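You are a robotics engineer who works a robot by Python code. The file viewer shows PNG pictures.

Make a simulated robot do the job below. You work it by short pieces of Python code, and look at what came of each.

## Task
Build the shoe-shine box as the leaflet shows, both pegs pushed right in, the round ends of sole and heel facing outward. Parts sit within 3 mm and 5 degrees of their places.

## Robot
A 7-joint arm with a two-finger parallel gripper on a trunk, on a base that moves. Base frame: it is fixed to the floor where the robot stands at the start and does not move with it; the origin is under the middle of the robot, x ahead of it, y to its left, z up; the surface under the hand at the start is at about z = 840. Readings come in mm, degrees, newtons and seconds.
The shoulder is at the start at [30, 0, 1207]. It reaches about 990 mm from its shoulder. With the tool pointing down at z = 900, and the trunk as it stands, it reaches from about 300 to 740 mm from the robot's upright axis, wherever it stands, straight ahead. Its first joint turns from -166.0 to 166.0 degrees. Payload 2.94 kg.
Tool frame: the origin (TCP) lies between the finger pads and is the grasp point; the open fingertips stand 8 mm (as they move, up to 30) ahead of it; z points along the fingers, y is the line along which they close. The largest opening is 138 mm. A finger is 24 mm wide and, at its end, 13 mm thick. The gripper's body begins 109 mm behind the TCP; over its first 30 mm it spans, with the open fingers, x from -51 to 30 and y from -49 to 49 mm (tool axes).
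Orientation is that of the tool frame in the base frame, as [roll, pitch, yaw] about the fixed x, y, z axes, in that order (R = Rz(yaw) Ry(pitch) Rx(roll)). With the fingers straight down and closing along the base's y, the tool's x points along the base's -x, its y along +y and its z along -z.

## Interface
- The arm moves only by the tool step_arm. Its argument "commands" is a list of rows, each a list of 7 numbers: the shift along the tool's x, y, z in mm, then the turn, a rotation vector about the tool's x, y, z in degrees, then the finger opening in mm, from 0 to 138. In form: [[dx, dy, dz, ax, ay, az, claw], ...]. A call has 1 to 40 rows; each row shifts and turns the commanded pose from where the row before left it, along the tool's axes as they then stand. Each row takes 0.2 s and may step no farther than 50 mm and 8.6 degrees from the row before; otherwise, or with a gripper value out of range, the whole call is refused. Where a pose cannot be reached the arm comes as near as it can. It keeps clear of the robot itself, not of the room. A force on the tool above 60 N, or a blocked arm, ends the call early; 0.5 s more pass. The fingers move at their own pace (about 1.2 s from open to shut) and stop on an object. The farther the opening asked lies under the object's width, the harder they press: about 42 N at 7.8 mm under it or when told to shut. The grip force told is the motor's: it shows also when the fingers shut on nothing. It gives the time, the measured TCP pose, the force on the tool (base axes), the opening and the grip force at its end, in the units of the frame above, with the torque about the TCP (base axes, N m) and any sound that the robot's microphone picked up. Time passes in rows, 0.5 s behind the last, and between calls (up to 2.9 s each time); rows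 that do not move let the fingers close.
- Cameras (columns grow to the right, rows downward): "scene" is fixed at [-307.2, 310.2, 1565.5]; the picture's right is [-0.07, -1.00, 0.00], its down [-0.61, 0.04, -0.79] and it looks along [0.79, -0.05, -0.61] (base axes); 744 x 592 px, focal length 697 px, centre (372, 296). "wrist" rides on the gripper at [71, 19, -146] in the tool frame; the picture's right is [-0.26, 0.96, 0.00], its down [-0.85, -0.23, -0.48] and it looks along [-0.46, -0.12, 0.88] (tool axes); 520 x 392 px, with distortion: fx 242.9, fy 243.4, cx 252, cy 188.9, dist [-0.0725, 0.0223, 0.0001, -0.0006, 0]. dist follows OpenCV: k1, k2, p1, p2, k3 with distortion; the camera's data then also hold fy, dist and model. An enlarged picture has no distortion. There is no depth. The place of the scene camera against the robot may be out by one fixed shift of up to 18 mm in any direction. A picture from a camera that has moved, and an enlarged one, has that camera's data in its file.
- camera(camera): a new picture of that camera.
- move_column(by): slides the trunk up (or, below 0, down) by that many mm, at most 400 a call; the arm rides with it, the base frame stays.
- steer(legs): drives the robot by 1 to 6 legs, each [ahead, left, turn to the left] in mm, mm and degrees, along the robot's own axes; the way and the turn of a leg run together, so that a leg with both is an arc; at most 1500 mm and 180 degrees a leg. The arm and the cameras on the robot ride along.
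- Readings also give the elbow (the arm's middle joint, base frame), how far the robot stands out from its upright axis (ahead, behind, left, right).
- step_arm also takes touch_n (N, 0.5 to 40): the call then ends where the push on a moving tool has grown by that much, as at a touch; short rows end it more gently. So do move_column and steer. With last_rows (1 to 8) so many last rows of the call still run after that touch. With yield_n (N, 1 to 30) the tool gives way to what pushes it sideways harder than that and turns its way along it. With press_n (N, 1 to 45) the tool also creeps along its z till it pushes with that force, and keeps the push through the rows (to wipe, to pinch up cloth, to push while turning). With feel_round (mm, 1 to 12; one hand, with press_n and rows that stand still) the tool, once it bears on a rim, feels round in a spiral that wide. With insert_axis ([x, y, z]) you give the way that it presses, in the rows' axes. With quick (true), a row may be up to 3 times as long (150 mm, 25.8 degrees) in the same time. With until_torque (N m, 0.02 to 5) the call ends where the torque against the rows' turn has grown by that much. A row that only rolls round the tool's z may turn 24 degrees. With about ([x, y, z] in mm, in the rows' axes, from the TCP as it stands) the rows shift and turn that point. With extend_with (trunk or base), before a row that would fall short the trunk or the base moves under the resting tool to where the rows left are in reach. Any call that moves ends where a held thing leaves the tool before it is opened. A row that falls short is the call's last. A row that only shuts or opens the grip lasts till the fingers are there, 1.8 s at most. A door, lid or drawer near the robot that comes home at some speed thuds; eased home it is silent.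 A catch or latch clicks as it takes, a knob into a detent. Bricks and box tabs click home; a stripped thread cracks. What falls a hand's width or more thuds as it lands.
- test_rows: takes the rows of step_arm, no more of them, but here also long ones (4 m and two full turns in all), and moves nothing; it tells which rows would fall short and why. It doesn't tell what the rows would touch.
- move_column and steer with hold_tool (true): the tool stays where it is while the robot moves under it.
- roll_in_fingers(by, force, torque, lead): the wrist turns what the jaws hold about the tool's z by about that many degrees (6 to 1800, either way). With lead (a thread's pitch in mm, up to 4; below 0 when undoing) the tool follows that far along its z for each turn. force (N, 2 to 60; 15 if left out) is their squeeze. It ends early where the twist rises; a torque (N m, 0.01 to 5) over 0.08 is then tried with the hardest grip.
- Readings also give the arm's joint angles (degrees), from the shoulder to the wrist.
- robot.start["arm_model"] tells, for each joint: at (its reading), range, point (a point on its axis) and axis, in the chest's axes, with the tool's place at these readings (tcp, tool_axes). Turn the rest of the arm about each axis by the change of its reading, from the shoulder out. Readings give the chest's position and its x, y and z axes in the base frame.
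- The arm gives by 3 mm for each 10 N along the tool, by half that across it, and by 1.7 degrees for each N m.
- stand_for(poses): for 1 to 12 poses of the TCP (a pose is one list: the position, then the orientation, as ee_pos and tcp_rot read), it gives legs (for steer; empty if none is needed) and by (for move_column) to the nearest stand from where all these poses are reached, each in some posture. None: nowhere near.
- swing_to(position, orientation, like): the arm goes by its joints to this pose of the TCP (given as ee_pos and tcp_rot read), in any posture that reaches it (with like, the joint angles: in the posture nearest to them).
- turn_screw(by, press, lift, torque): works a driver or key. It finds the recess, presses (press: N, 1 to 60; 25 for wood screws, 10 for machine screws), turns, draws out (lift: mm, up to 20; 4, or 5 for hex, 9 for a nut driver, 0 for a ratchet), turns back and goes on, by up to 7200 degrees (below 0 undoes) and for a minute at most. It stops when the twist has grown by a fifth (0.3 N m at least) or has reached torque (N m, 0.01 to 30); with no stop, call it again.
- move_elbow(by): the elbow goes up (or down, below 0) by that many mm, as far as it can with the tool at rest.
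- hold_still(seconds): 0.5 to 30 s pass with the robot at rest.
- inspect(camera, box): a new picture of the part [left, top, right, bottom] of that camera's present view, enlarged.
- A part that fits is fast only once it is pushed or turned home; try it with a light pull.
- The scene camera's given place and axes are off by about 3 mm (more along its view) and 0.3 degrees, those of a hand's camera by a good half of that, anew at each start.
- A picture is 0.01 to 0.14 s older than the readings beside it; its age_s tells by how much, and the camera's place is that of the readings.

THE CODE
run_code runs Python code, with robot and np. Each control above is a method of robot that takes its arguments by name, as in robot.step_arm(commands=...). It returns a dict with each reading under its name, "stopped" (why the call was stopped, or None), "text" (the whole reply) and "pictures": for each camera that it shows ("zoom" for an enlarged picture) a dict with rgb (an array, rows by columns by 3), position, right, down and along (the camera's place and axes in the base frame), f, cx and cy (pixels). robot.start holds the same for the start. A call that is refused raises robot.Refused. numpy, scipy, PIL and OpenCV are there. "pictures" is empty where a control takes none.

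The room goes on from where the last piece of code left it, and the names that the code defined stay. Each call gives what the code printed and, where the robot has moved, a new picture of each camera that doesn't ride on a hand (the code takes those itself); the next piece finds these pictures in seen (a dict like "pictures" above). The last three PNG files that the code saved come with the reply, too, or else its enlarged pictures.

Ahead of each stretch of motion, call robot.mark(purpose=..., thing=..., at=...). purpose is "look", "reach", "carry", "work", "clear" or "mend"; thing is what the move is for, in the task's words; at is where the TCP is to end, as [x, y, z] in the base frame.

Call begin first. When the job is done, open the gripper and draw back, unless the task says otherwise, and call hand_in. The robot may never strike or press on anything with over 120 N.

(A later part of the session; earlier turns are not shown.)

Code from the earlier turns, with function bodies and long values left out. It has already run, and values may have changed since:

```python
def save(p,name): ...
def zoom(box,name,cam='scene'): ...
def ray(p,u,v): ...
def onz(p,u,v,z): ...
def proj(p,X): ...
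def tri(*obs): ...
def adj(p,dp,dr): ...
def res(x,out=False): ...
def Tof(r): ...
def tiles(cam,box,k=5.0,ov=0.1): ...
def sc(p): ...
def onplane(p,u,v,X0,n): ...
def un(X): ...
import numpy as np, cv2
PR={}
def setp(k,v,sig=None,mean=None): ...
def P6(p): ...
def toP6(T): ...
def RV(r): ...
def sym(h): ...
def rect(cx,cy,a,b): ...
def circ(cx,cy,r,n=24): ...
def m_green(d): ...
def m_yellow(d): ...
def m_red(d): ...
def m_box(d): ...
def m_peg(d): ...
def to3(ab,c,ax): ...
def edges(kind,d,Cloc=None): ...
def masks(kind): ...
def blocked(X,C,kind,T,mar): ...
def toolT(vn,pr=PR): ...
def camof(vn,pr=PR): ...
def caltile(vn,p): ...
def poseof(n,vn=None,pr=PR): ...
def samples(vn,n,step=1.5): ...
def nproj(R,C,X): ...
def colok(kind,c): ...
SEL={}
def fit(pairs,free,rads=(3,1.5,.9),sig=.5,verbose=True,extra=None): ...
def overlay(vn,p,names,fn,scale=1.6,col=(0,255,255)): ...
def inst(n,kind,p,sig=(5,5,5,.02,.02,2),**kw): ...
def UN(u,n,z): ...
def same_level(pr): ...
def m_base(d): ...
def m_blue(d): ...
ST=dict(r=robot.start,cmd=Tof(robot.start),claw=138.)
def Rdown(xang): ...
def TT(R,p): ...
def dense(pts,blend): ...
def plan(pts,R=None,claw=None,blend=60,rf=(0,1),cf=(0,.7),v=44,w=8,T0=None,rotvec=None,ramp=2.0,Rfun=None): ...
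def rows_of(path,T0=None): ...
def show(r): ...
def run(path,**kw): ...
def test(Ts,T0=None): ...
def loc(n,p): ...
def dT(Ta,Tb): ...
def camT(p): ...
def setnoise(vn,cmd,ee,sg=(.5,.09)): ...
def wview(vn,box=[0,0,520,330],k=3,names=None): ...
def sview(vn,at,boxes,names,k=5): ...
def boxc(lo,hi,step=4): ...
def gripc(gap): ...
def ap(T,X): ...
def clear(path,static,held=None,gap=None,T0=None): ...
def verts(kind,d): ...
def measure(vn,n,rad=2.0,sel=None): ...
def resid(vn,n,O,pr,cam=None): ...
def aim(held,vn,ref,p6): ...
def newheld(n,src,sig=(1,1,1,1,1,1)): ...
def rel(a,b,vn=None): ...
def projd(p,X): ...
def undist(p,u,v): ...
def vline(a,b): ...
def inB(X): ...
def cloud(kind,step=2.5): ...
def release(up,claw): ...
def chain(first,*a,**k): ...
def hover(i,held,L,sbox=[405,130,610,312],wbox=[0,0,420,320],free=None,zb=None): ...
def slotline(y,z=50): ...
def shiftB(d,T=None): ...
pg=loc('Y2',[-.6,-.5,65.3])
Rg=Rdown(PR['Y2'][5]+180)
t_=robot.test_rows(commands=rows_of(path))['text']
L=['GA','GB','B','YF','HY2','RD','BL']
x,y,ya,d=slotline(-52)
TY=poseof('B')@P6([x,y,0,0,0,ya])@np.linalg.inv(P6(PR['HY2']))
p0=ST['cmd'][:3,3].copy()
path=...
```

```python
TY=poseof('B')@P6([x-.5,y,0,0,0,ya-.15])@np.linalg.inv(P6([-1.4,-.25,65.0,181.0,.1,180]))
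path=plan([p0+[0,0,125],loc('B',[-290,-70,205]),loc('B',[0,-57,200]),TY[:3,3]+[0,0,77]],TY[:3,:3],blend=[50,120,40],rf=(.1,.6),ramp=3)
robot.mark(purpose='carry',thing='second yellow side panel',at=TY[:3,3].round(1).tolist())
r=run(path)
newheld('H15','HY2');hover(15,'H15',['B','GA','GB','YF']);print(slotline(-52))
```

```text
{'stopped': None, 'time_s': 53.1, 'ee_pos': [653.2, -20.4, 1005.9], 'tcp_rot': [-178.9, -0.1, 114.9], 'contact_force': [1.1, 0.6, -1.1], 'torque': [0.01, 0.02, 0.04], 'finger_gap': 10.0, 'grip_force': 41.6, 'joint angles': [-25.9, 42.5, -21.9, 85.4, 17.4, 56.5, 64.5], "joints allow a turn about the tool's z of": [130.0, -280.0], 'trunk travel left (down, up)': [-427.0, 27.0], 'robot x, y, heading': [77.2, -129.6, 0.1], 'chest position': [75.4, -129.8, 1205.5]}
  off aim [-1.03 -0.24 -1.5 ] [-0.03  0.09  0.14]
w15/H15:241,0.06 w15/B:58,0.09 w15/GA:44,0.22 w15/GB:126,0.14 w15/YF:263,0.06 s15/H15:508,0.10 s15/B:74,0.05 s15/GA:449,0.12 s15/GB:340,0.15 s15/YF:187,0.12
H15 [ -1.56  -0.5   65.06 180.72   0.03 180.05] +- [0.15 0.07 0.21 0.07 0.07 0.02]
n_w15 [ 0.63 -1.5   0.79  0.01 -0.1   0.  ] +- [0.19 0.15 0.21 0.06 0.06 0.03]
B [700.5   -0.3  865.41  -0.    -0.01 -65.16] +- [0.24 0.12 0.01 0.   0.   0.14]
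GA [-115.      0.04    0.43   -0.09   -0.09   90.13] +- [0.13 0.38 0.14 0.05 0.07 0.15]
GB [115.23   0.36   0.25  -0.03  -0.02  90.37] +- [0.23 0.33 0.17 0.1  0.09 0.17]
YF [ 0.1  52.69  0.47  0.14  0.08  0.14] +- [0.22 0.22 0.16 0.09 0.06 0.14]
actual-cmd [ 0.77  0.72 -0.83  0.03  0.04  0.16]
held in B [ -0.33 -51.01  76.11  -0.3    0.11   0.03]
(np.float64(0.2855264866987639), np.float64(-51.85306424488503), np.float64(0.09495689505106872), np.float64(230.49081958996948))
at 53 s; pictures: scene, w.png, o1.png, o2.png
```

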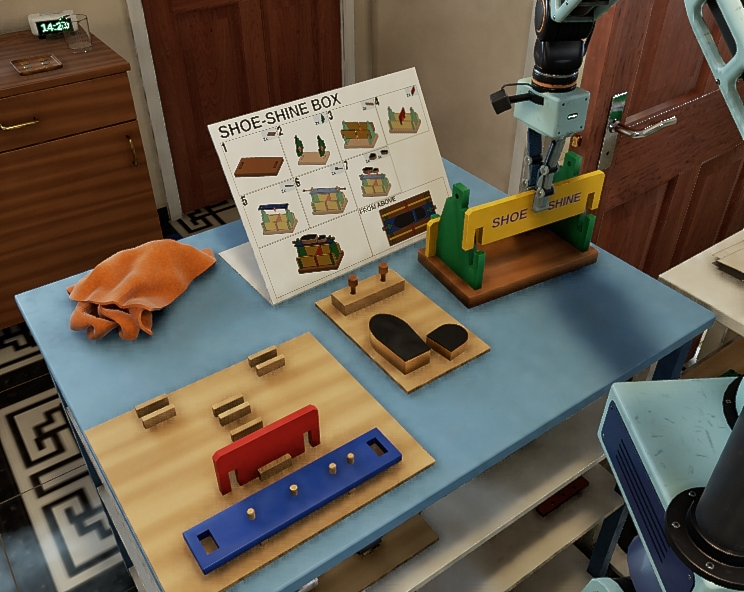

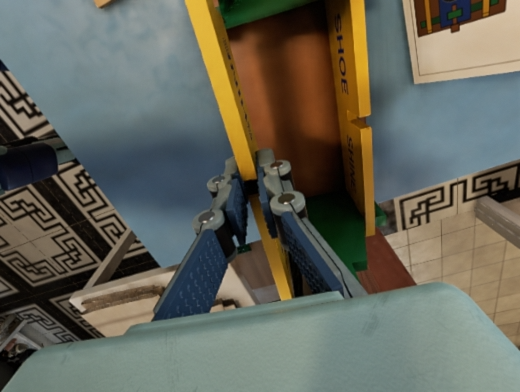

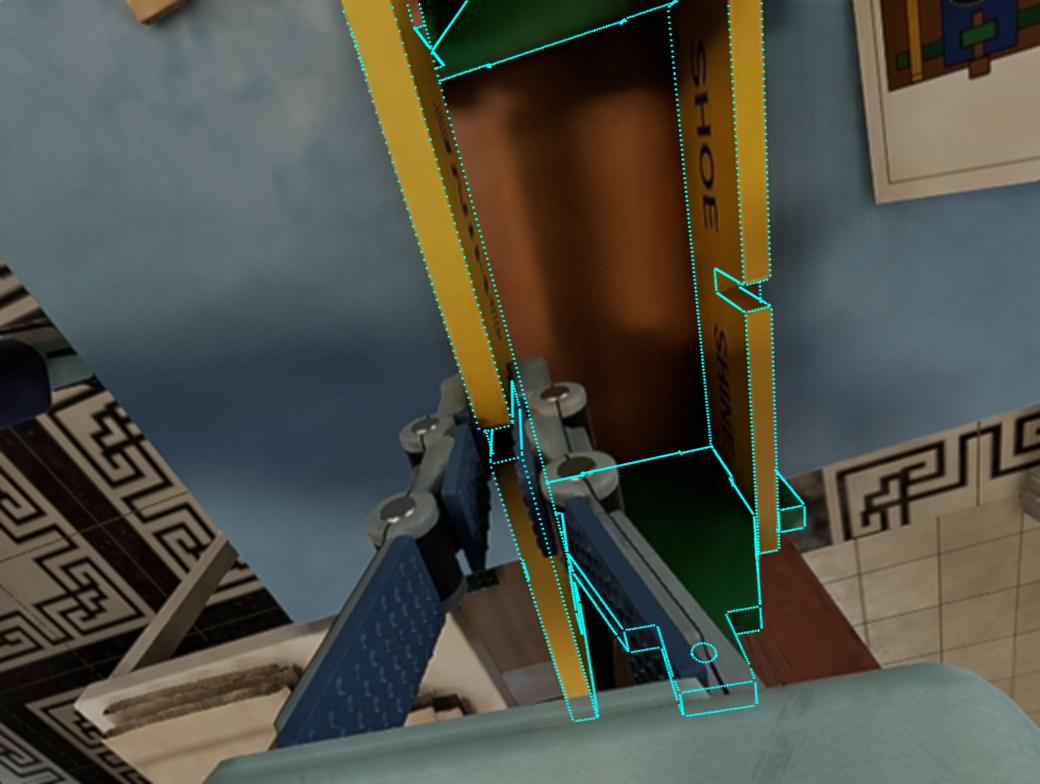

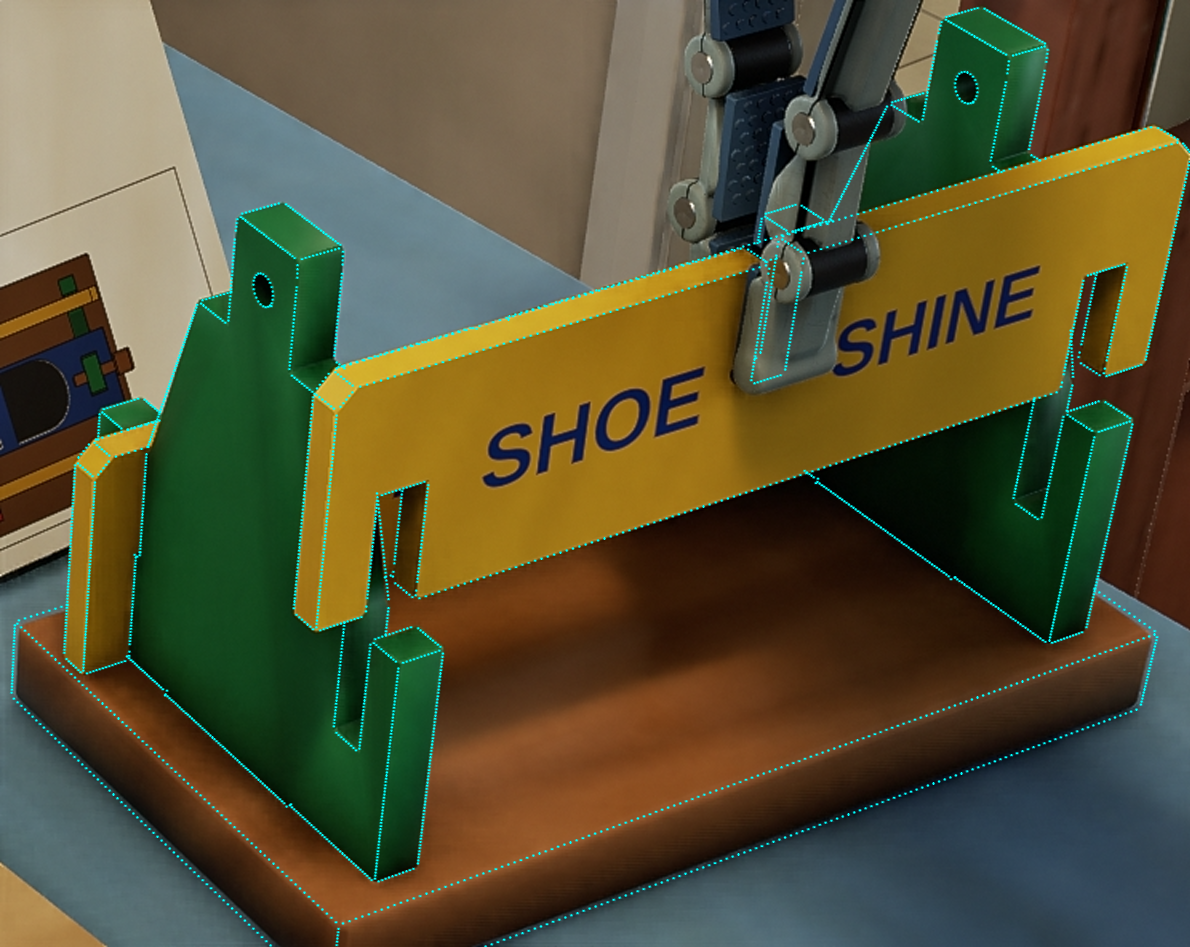

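```python
r=run([(shiftB([.6,-.95,h-76.1]),0.) for h in(73,65,54,44,39)])
newheld('H16','H15',(.3,.3,.3,.3,.3,.3));hover(16,'H16',['B','GA','GB','YF']);print(slotline(-52))
```

```text
{'stopped': None, 'time_s': 54.5, 'ee_pos': [653.4, -21.6, 969.8], 'tcp_rot': [-178.9, -0.1, 114.8], 'contact_force': [0.0, -0.3, -0.8], 'torque': [-0.04, 0.04, 0.03], 'finger_gap': 10.0, 'grip_force': 41.9, 'joint angles': [-25.2, 45.5, -20.8, 86.8, 18.5, 52.2, 63.6], "joints allow a turn about the tool's z of": [130.0, -280.0], 'trunk travel left (down, up)': [-427.0, 27.0], 'robot x, y, heading': [77.2, -129.6, 0.1], 'chest position': [75.4, -129.8, 1205.5]}
  off aim [-0.22 -0.49 -0.5 ] [-0.03  0.09  0.04]
w16/H16:215,0.05 w16/B:92,0.03 w16/GA:50,0.08 w16/GB:146,0.23 w16/YF:235,0.08 s16/H16:421,0.09 s16/B:50,0.02 s16/GA:457,0.12 s16/GB:319,0.14 s16/YF:286,0.12
H16 [ -1.59  -0.51  65.24 180.75   0.01 180.07] +- [0.11 0.07 0.15 0.07 0.07 0.02]
n_w16 [ 0.73 -0.03  0.48 -0.02 -0.02  0.09] +- [0.18 0.11 0.17 0.06 0.06 0.03]
B [700.62  -0.28 865.41  -0.    -0.01 -64.97] +- [0.18 0.1  0.01 0.   0.   0.05]
GA [-115.01    0.35    0.34   -0.04   -0.09   89.93] +- [0.14 0.19 0.15 0.05 0.07 0.08]
GB [115.14   0.17   0.22   0.01  -0.11  90.39] +- [0.21 0.18 0.15 0.1  0.09 0.13]
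YF [ 0.24 52.63  0.46  0.11  0.06  0.02] +- [0.19 0.14 0.16 0.1  0.06 0.07]
actual-cmd [ 0.17 -0.04 -0.5   0.06 -0.02  0.04]
held in B [  0.53 -52.89  39.16  -0.21   0.15  -0.3 ]
(np.float64(0.19409927815006967), np.float64(-51.8320537379322), np.float64(-0.04745678599732919), np.float64(230.60506996991865))
at 55 s; pictures: scene, w.png, o1.png, o2.png
```

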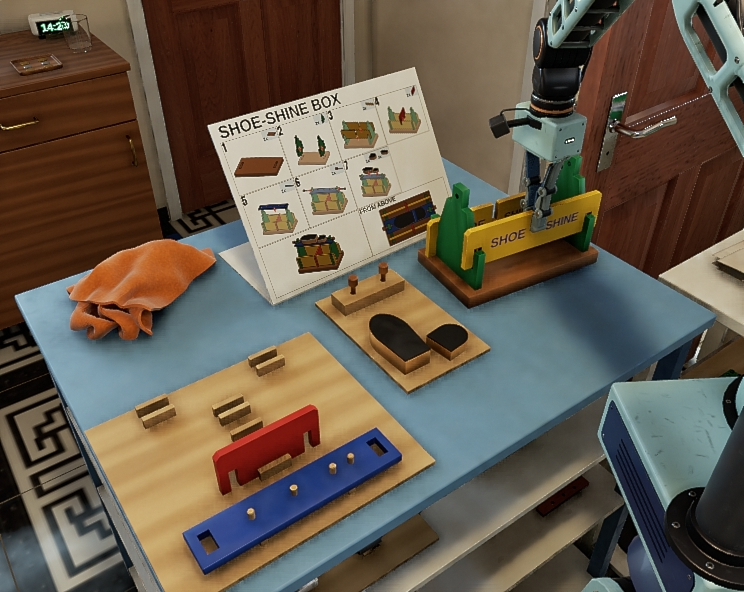

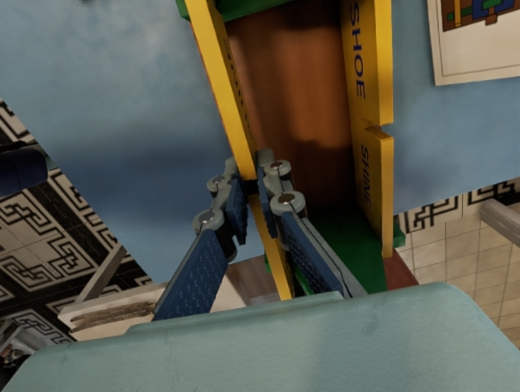

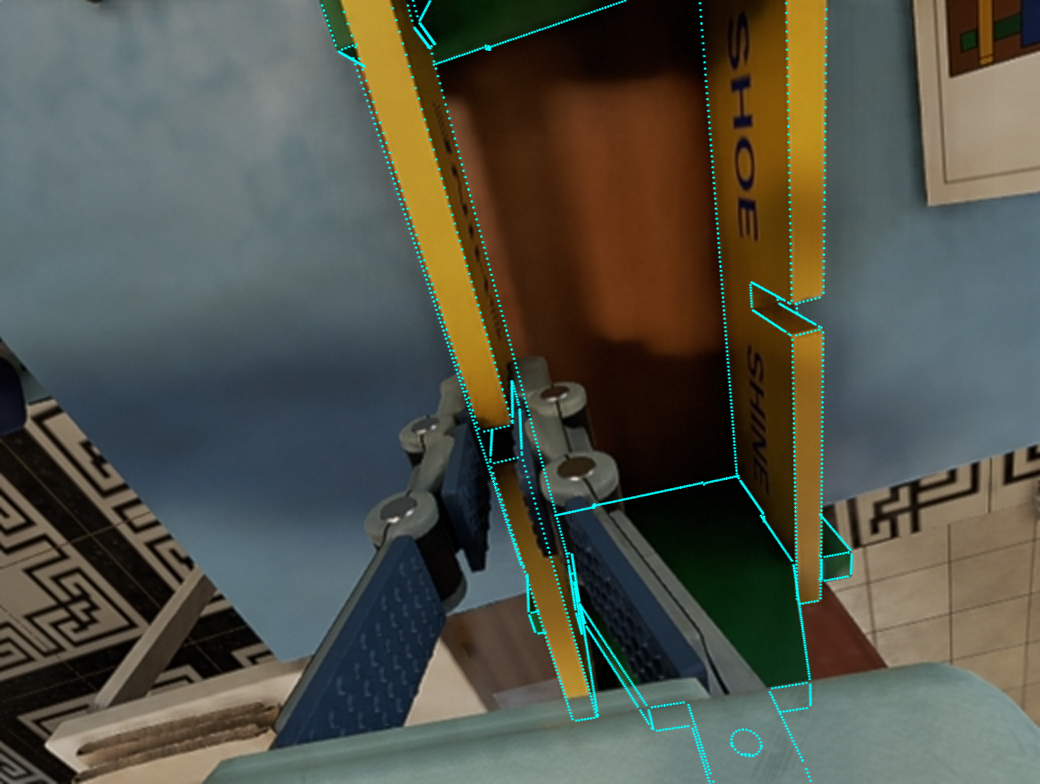

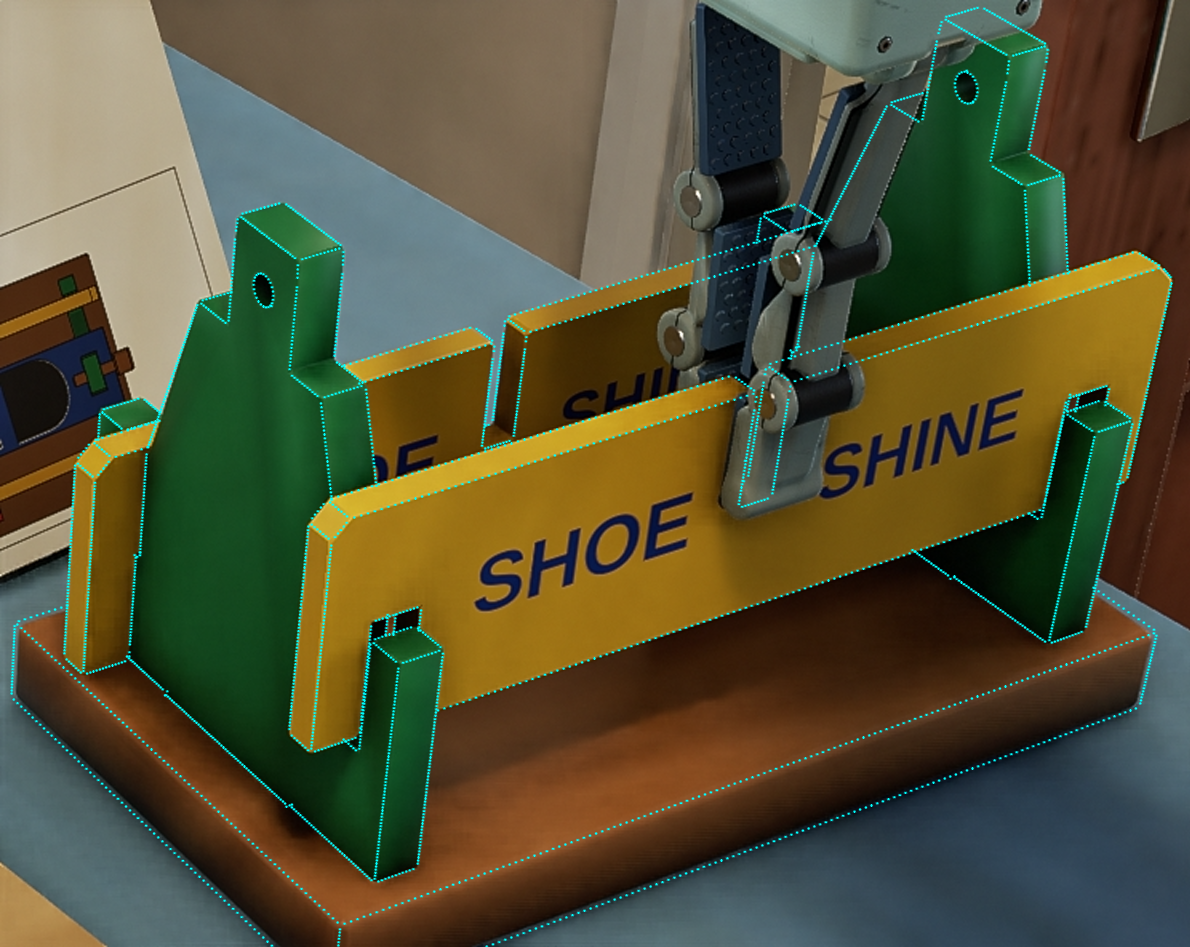

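```python
def yawed(T,a):
    T=T.copy();T[:3,:3]=RV([0,0,a])@T[:3,:3];return T
r=run([(yawed(shiftB([-.3,1.0,h-39.2]),.2),0.) for h in(38.2,36.5,34,31,26,21,16,11,6,2.5,0,-1.5,-2.5)],touch_n=8)
newheld('H17','H16',(.5,.5,.5,.5,.5,.5));hover(17,'H17',['B','GA','GB','YF']);print(slotline(-52))
```

```text
{'stopped': None, 'time_s': 57.4, 'ee_pos': [653.0, -20.8, 931.4], 'tcp_rot': [-179.0, -0.1, 114.9], 'contact_force': [-1.0, -0.5, 7.2], 'torque': [0.11, 0.09, 0.09], 'finger_gap': 10.0, 'grip_force': 42.2, 'joint angles': [-24.4, 49.4, -19.5, 86.7, 19.6, 48.4, 62.9], "joints allow a turn about the tool's z of": [130.0, -280.0], 'trunk travel left (down, up)': [-427.0, 27.0], 'robot x, y, heading': [77.2, -129.6, 0.1], 'chest position': [75.8, -129.7, 1206.9]}
  off aim [-1.4  -0.38  2.8 ] [ 0.01 -0.   -0.06]
w17/H17:159,0.05 w17/B:84,0.03 w17/GA:45,0.07 w17/GB:105,0.08 w17/YF:184,0.06 s17/H17:363,0.10 s17/B:36,0.01 s17/GA:480,0.12 s17/GB:288,0.16 s17/YF:303,0.10
H17 [ -1.68  -0.52  64.98 180.7    0.08 180.01] +- [0.12 0.09 0.16 0.08 0.07 0.03]
n_w17 [ 0.11  0.39  1.85 -0.04 -0.05  0.11] +- [0.21 0.09 0.2  0.07 0.07 0.03]
B [700.93  -0.14 865.41  -0.    -0.01 -64.97] +- [0.2  0.12 0.01 0.   0.   0.06]
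GA [-114.97    0.23    0.21   -0.03   -0.1    89.88] +- [0.19 0.22 0.17 0.05 0.07 0.08]
GB [115.05   0.14   0.08   0.03  -0.12  90.18] +- [0.22 0.15 0.15 0.1  0.08 0.12]
YF [ 0.23 52.37  0.48  0.19  0.06  0.04] +- [0.21 0.17 0.17 0.1  0.06 0.07]
actual-cmd [ 0.38  0.27  2.15  0.05 -0.03  0.05]
held in B [  0.14 -51.89   0.37  -0.25   0.05  -0.02]
(np.float64(0.06594724355780102), np.float64(-51.90384423625746), np.float64(-0.027038521844446536), np.float64(230.33870933026404))
at 57 s; pictures: scene, w.png, o1.png, o2.png
```

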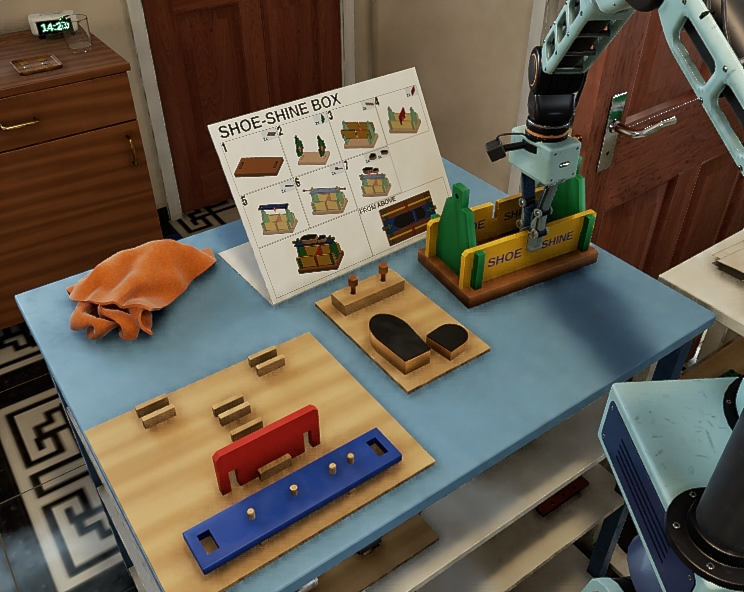

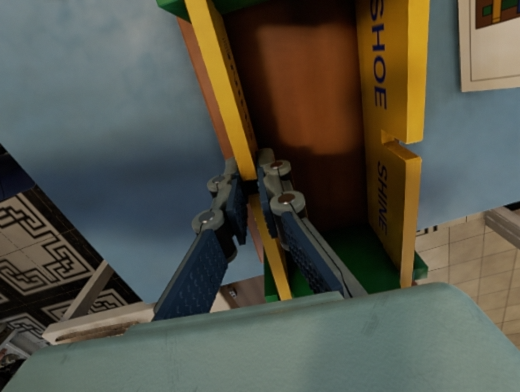

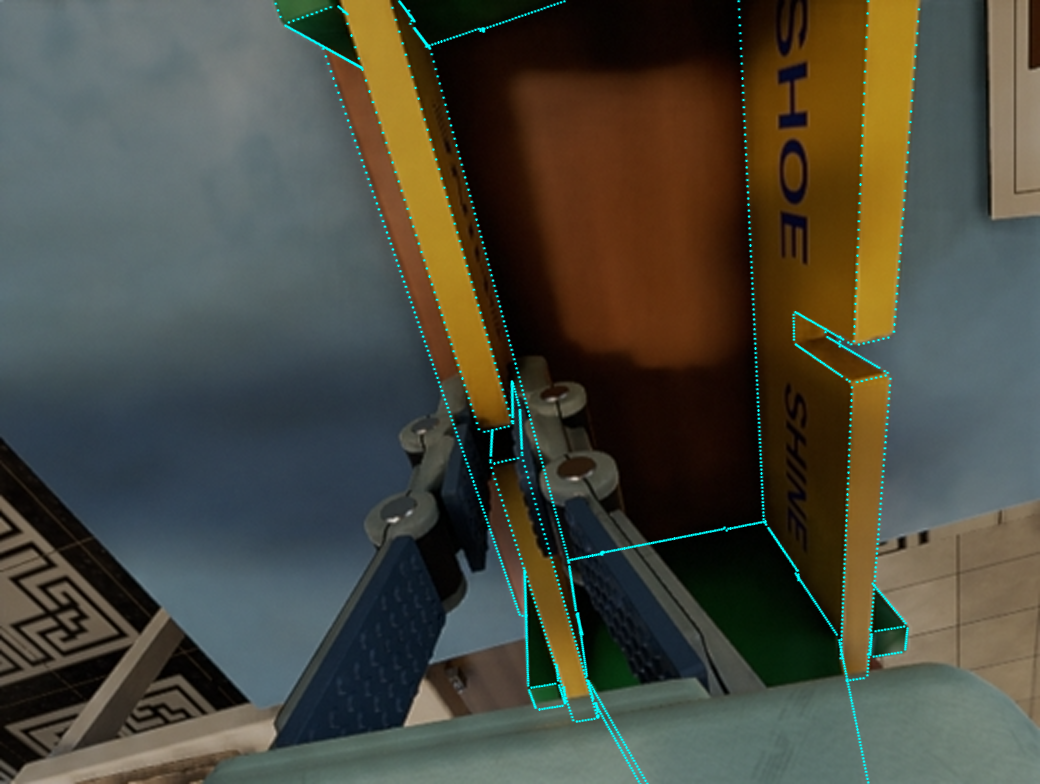

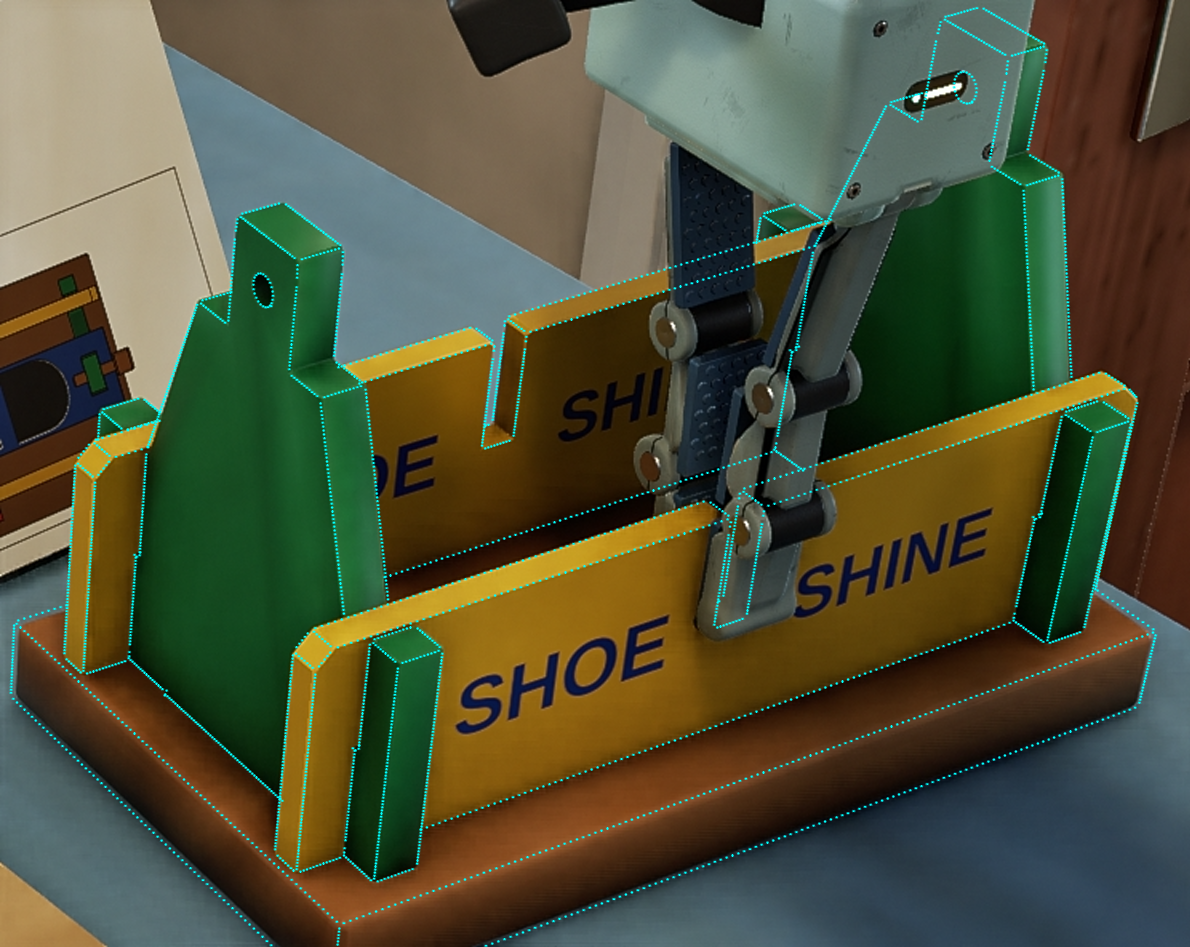

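```python
inst('YN','yellow',rel('B','H17','w17'),(.5,.5,.3,1,.1,.5),parent='B')
BOX=['B','GA','GB','YF','YN']
p0=ST['cmd'][:3,3].copy();pg=loc('RD',[.3,-.3,65.5]);Rg=Rdown(PR['RD'][5]+180)
robot.mark(purpose='clear',thing='second yellow side panel',at=(p0+[0,0,2]).round(1).tolist())
r=run(release([0,0,2],34))
path=plan([p0+[0,0,95],loc('B',[-105,-150,175]),pg+[0,0,112],pg],Rg,blend=[50,90,55],rf=(.13,.88),ramp=3)
clear(path,BOX+['RD','BL','DOOR','HAN']);t_=robot.test_rows(commands=rows_of(path))['text'];print(t_)
assert t_.startswith('every')
robot.mark(purpose='reach',thing='red divider',at=pg.round(1).tolist())
r=run(path+[(path[-1][0],0.)])
inst('HR','red',[0,-.4,65.5,180.7,0,180],(3,3,3,2,2,2),parent='tool');SEL['HR']=SEL['HY1']
L=BOX+['HR','BL']
wview('w18',[0,0,340,300],3,L);sview('s18','w18',[[205,395,330,500],[405,130,610,312]],L,6)
OB=fit([('w18','HR'),('w18','BL'),('s18','HR')],['HR','n_w18'],rads=(3,2,1.2,.9))
print('actual-cmd',dT(toolT('w18'),ST['cmd']))
TR=poseof('B')@P6([.2,.25,0,0,0,90.15])@np.linalg.inv(P6([*PR['HR'][:1],-.45,PR['HR'][2],180.75,PR['HR'][4],180]))
p0=ST['cmd'][:3,3].copy()
path=plan([p0+[0,0,100],loc('B',[-190,-200,165]),loc('B',[0,-185,170]),TR[:3,3]+[0,0,103],TR[:3,3]+[0,0,77]],TR[:3,:3],blend=[50,120,90,20],rf=(.1,.78),ramp=3)
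clear(path,BOX+['BL','DOOR','HAN'],'HR',10);print(robot.test_rows(commands=rows_of(path))['text'])
```

```text
{'stopped': None, 'time_s': 58.3, 'ee_pos': [653.3, -20.1, 929.7], 'tcp_rot': [-179.0, -0.1, 114.9], 'contact_force': [0.0, -0.4, 0.5], 'torque': [0.03, -0.02, 0.04], 'finger_gap': 34.2, 'grip_force': 0.1, 'joint angles': [-24.4, 49.3, -19.4, 86.9, 19.6, 48.2, 62.8], "joints allow a turn about the tool's z of": [130.0, -280.0], 'trunk travel left (down, up)': [-427.0, 27.0], 'robot x, y, heading': [77.2, -129.6, 0.1], 'chest position': [75.8, -127.8, 1206.9]}
  off aim [-1.1   0.32 -0.9 ] [ 0.01 -0.   -0.06]
clear 11 11 30 58 99 99 99 99 99 99 99 99 99 99 99 99 99 31 11 11 11
every row is in reach
{'stopped': None, 'time_s': 63.8, 'ee_pos': [263.9, 397.7, 915.7], 'tcp_rot': [-180.0, 0.0, 121.6], 'contact_force': [0.2, -1.0, 0.0], 'torque': [0.01, 0.01, 0.0], 'finger_gap': 10.1, 'grip_force': 41.8, 'joint angles': [-81.6, 48.3, -11.7, 90.0, 12.7, 43.1, 122.8], "joints allow a turn about the tool's z of": [70.0, -340.0], 'trunk travel left (down, up)': [-427.0, 27.0], 'robot x, y, heading': [77.2, -129.6, 0.1], 'chest position': [75.7, -127.8, 1206.9]}
  off aim [0.89 0.88 1.89] [-0.    0.   -0.16]
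w18/HR:113,0.04 w18/BL:304,0.04 s18/HR:371,0.06
HR [  0.09  -0.39  66.92 180.69  -0.09 179.91] +- [0.07 0.1  0.15 0.09 0.1  0.05]
n_w18 [ 0.53 -1.29  1.45  0.11  0.03  0.1 ] +- [0.1  0.09 0.12 0.06 0.07 0.03]
actual-cmd [ 0.49  0.6   1.45 -0.06  0.01 -0.17]
clear 28/34 45/34 99/51 99/99 99/99 99/99 99/99 99/99 99/99 99/99 99/99 99/99 99/99 99/99 99/99 99/51 99/33 99/33 99/33 99/31 99/14 56/7
every row is in reach
at 64 s; pictures: scene, w.png
```

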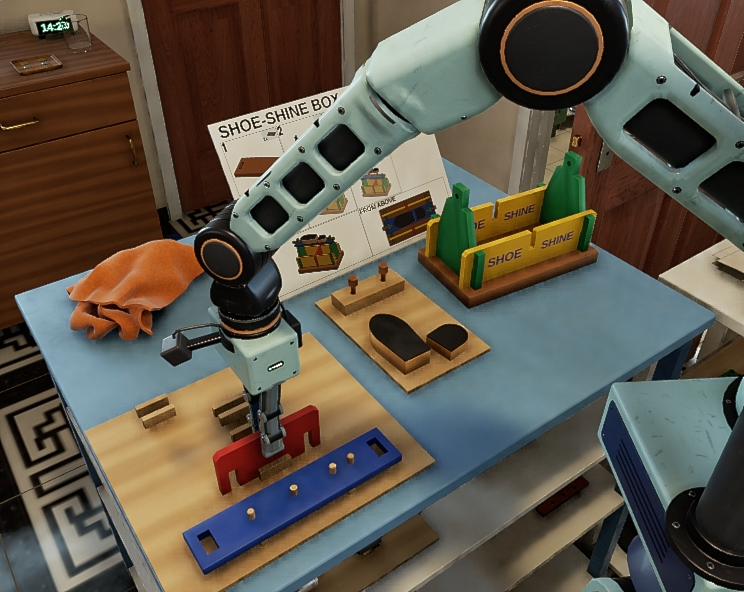

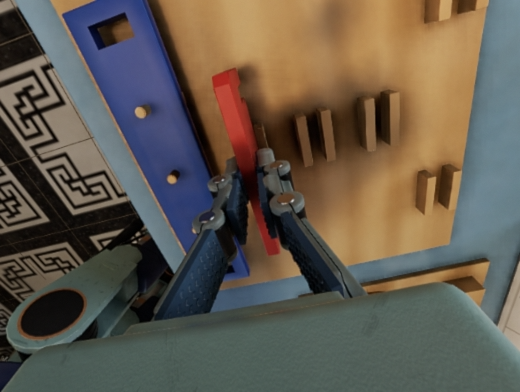

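```python
robot.mark(purpose='carry',thing='red divider',at=TR[:3,3].round(1).tolist())
r=run(path)
def notch():
    a=ap(P6(PR['YN']),np.array([0,0,50.]));b=ap(P6(PR['YF']),np.array([0,0,50.]));m=(a+b)/2
    return np.array([m[0],m[1],np.degrees(np.arctan2(b[1]-a[1],b[0]-a[0])),np.linalg.norm(b-a)])
newheld('H19','HR');hover(19,'H19',BOX,wbox=[30,0,500,300]);print(notch())
```

```text
{'stopped': None, 'time_s': 68.5, 'ee_pos': [701.6, 0.3, 1008.0], 'tcp_rot': [-179.4, 0.0, -155.1], 'contact_force': [-0.2, 0.1, -0.6], 'torque': [-0.01, -0.03, -0.01], 'finger_gap': 10.1, 'grip_force': 41.5, 'joint angles': [-17.0, 47.4, -7.6, 72.8, 5.8, 60.0, -16.0], "joints allow a turn about the tool's z of": [210.0, -180.0], 'trunk travel left (down, up)': [-427.0, 27.0], 'robot x, y, heading': [77.2, -129.6, 0.1], 'chest position': [76.8, -128.8, 1207.9]}
  off aim [ 0.93 -0.69 -1.32] [ 0.11  0.14 -0.28]
w19/H19:103,0.07 w19/B:94,0.04 w19/GA:425,0.12 w19/GB:459,0.18 w19/YF:152,0.04 w19/YN:295,0.05 s19/H19:346,0.09 s19/B:37,0.02 s19/GA:481,0.14 s19/GB:432,0.15 s19/YF:260,0.13 s19/YN:455,0.10
H19 [  0.19  -0.57  67.13 180.53  -0.2  180.03] +- [0.12 0.1  0.13 0.09 0.09 0.05]
n_w19 [ 0.91 -0.86  1.33 -0.06 -0.1   0.02] +- [0.18 0.09 0.12 0.04 0.04 0.03]
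B [700.74  -0.26 865.41  -0.    -0.01 -65.05] +- [0.15 0.1  0.01 0.   0.   0.04]
GA [-115.02    0.32    0.12    0.02   -0.1    90.03] +- [0.15 0.1  0.12 0.04 0.05 0.06]
GB [115.22   0.49   0.1   -0.03  -0.09  90.06] +- [0.19 0.1  0.12 0.07 0.05 0.08]
YF [ 0.45 52.9   0.25  0.13  0.05  0.06] +- [0.18 0.14 0.16 0.09 0.06 0.05]
YN [  0.23 -51.57   0.26   0.13   0.02   0.02] +- [0.16 0.07 0.12 0.06 0.04 0.04]
actual-cmd [ 0.66 -0.01  0.74  0.03  0.02 -0.15]
held in B [ 0.55  0.97 77.54 -0.18  0.12 90.05]
[  0.37   0.55  89.87 104.48]
at 69 s; pictures: scene, w.png, o1.png, o2.png
```

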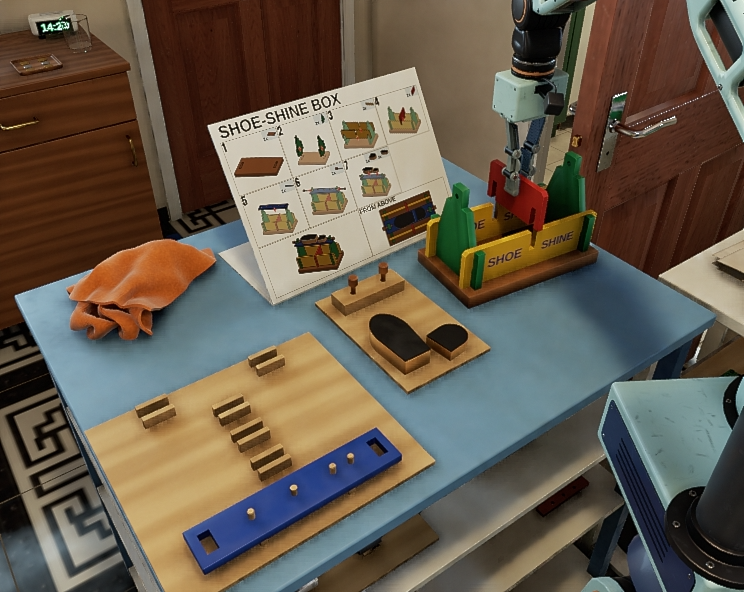

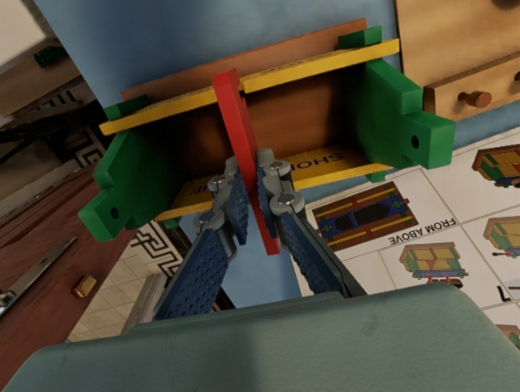

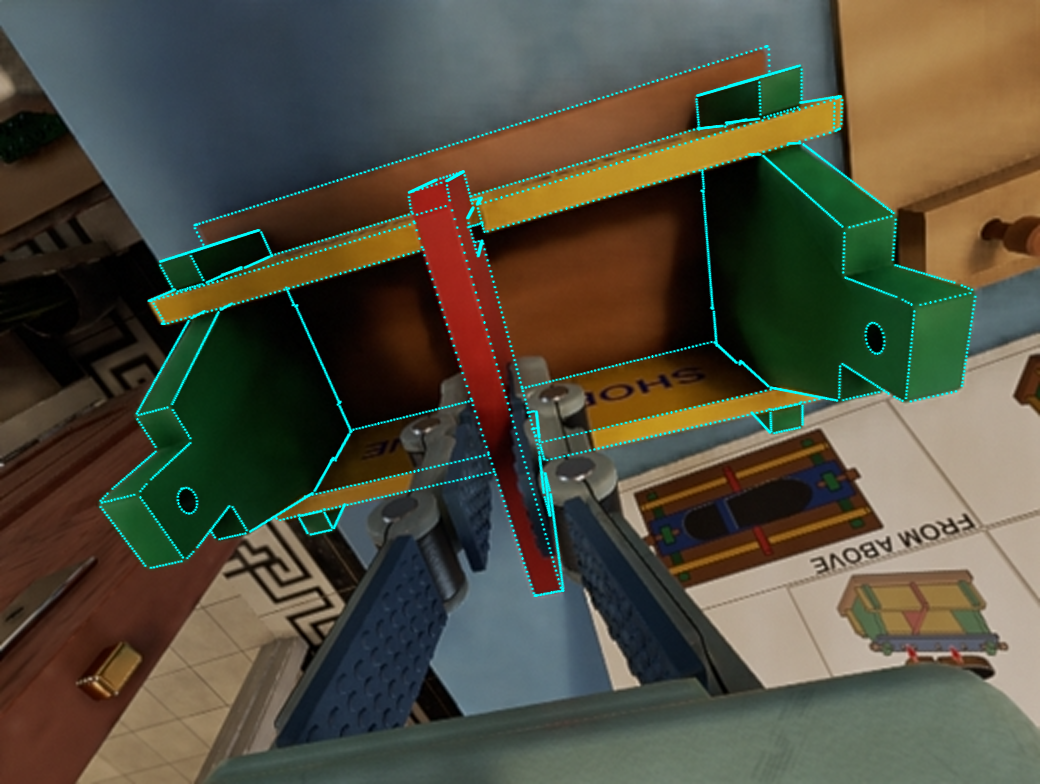

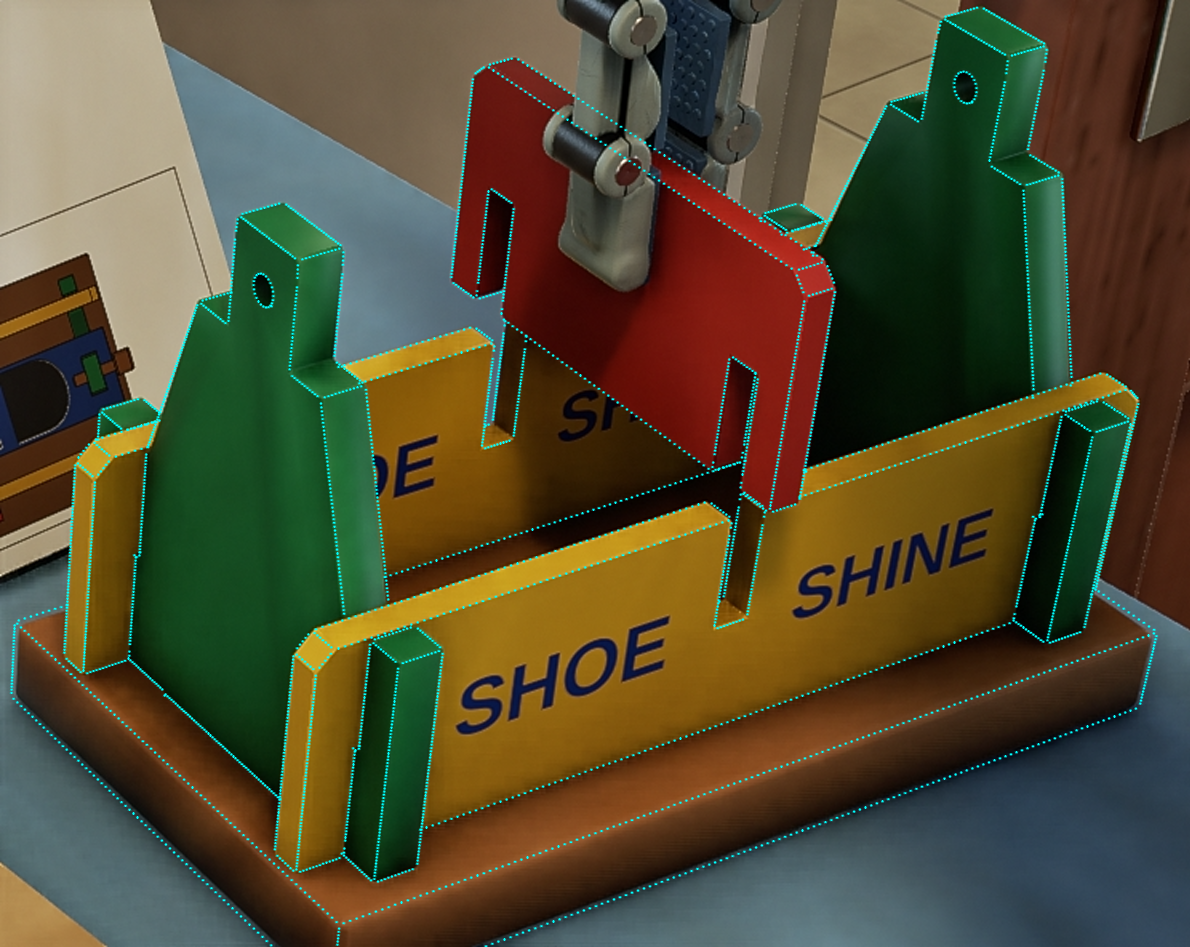

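```python
r=run([(yawed(shiftB([-.1,-.3,h-77.5]),-.25),0.) for h in(74,66,55,44,39)])
newheld('H20','H19',(.3,.3,.3,.3,.3,.3));hover(20,'H20',BOX,wbox=[30,0,500,300]);print(notch())
```

```text
{'stopped': None, 'time_s': 70.0, 'ee_pos': [699.7, 0.3, 969.4], 'tcp_rot': [-179.3, 0.1, -155.1], 'contact_force': [-0.9, -0.3, 0.1], 'torque': [-0.03, -0.05, 0.0], 'finger_gap': 10.1, 'grip_force': 41.8, 'joint angles': [-16.9, 50.3, -7.2, 74.3, 5.9, 55.5, -16.1], "joints allow a turn about the tool's z of": [210.0, -190.0], 'trunk travel left (down, up)': [-427.0, 27.0], 'robot x, y, heading': [77.2, -129.6, 0.1], 'chest position': [76.7, -128.8, 1207.9]}
  off aim [-0.66 -0.65 -1.42] [ 0.06  0.01 -0.03]
w20/H20:101,0.05 w20/B:90,0.03 w20/GA:398,0.17 w20/GB:440,0.19 w20/YF:126,0.05 w20/YN:310,0.04 s20/H20:269,0.09 s20/B:37,0.01 s20/GA:480,0.13 s20/GB:453,0.15 s20/YF:238,0.10 s20/YN:410,0.11
H20 [  0.26  -0.56  67.08 180.53  -0.27 180.05] +- [0.11 0.1  0.12 0.09 0.09 0.05]
n_w20 [-0.13 -0.32  0.48 -0.04 -0.11  0.01] +- [0.18 0.08 0.12 0.04 0.04 0.03]
B [700.73  -0.26 865.41  -0.    -0.01 -65.07] +- [0.15 0.1  0.01 0.   0.   0.04]
GA [-115.02    0.32    0.11    0.03   -0.08   90.04] +- [0.16 0.1  0.12 0.04 0.05 0.06]
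GB [115.12   0.42   0.15   0.    -0.06  90.09] +- [0.19 0.1  0.13 0.07 0.06 0.07]
YF [ 0.43 52.92  0.25  0.22  0.04  0.05] +- [0.19 0.17 0.17 0.11 0.05 0.06]
YN [  0.29 -51.58   0.25   0.1    0.01   0.02] +- [0.17 0.07 0.12 0.06 0.04 0.04]
actual-cmd [-0.35  0.25 -1.24  0.05 -0.04  0.07]
held in B [-0.21 -0.15 37.1  -0.19  0.12 90.01]
[  0.38   0.53  89.91 104.4 ]
at 70 s; pictures: scene, w.png, o1.png, o2.png
```

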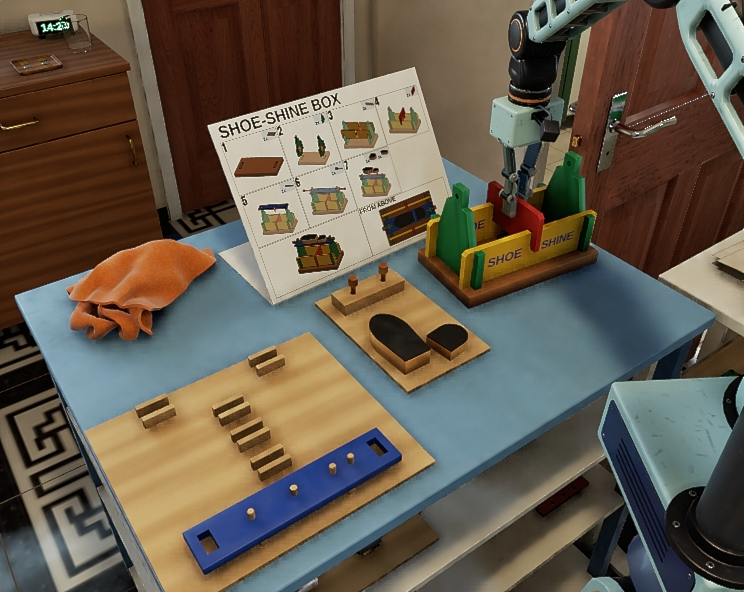

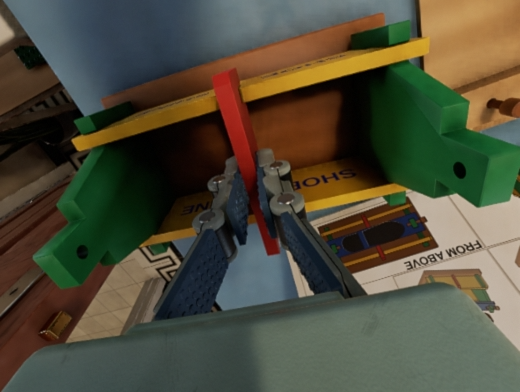

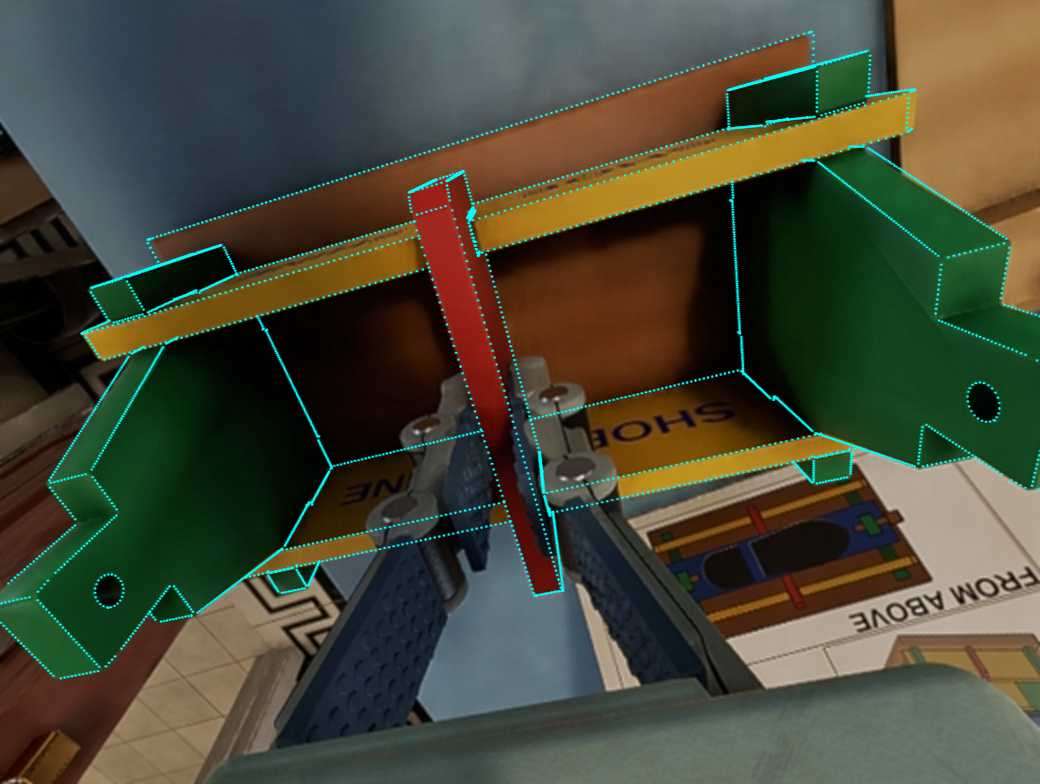

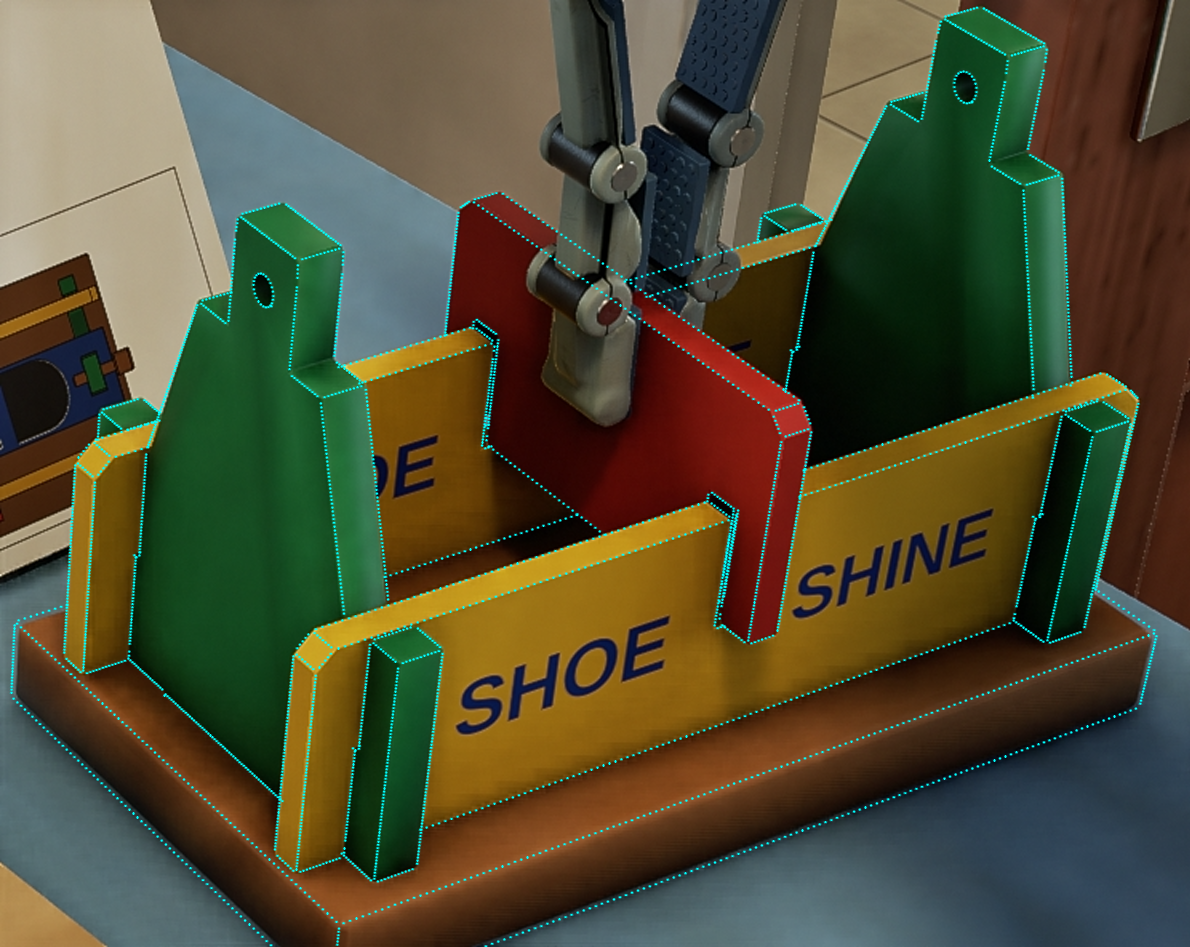

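```python
r=run([(shiftB([.65,.65,h-37.1]),0.) for h in(36.6,35.3,33,30,26,21,16,11,6,2.5,0,-1.5,-2.5)],touch_n=8)
newheld('H21','H20',(.5,.5,.5,.5,.5,.5));hover(21,'H21',BOX,wbox=[30,0,500,300]);print(notch())
```

```text
{'stopped': None, 'time_s': 72.8, 'ee_pos': [701.6, 0.7, 933.4], 'tcp_rot': [-179.4, 0.2, -154.9], 'contact_force': [-0.7, 0.3, 3.9], 'torque': [0.03, 0.04, 0.06], 'finger_gap': 10.1, 'grip_force': 42.4, 'joint angles': [-16.5, 53.9, -6.7, 74.2, 6.1, 52.0, -16.2], "joints allow a turn about the tool's z of": [220.0, -190.0], 'trunk travel left (down, up)': [-427.0, 27.0], 'robot x, y, heading': [77.2, -129.6, 0.1], 'chest position': [74.5, -128.5, 1208.2]}
  off aim [0.38 0.07 2.18] [ 0.19 -0.04  0.17]
w21/H21:95,0.05 w21/B:104,0.04 w21/GA:247,0.15 w21/GB:287,0.15 w21/YF:145,0.06 w21/YN:324,0.03 s21/H21:215,0.08 s21/B:36,0.02 s21/GA:479,0.13 s21/GB:463,0.14 s21/YF:241,0.08 s21/YN:415,0.12
H21 [  0.24  -0.69  67.01 180.41  -0.24 180.09] +- [0.13 0.13 0.14 0.11 0.1  0.06]
n_w21 [-0.28 -0.02  0.5  -0.06 -0.    0.05] +- [0.17 0.08 0.13 0.04 0.05 0.03]
B [700.78  -0.24 865.41  -0.    -0.01 -65.04] +- [0.15 0.1  0.01 0.   0.   0.04]
GA [-114.96    0.33    0.17   -0.03   -0.12   89.95] +- [0.16 0.1  0.13 0.05 0.05 0.06]
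GB [115.13   0.38   0.13  -0.01  -0.1   90.08] +- [0.18 0.11 0.12 0.08 0.06 0.07]
YF [ 0.35 52.72  0.4   0.16  0.03  0.03] +- [0.2  0.18 0.18 0.12 0.05 0.06]
YN [  0.32 -51.37   0.15   0.04   0.03   0.05] +- [0.17 0.07 0.13 0.06 0.04 0.04]
actual-cmd [-0.04  0.17  1.4   0.11 -0.02  0.12]
held in B [ 0.71  0.73  0.21 -0.25  0.08 89.99]
[  0.36   0.59  89.98 103.98]
at 73 s; pictures: scene, w.png, o1.png, o2.png
```

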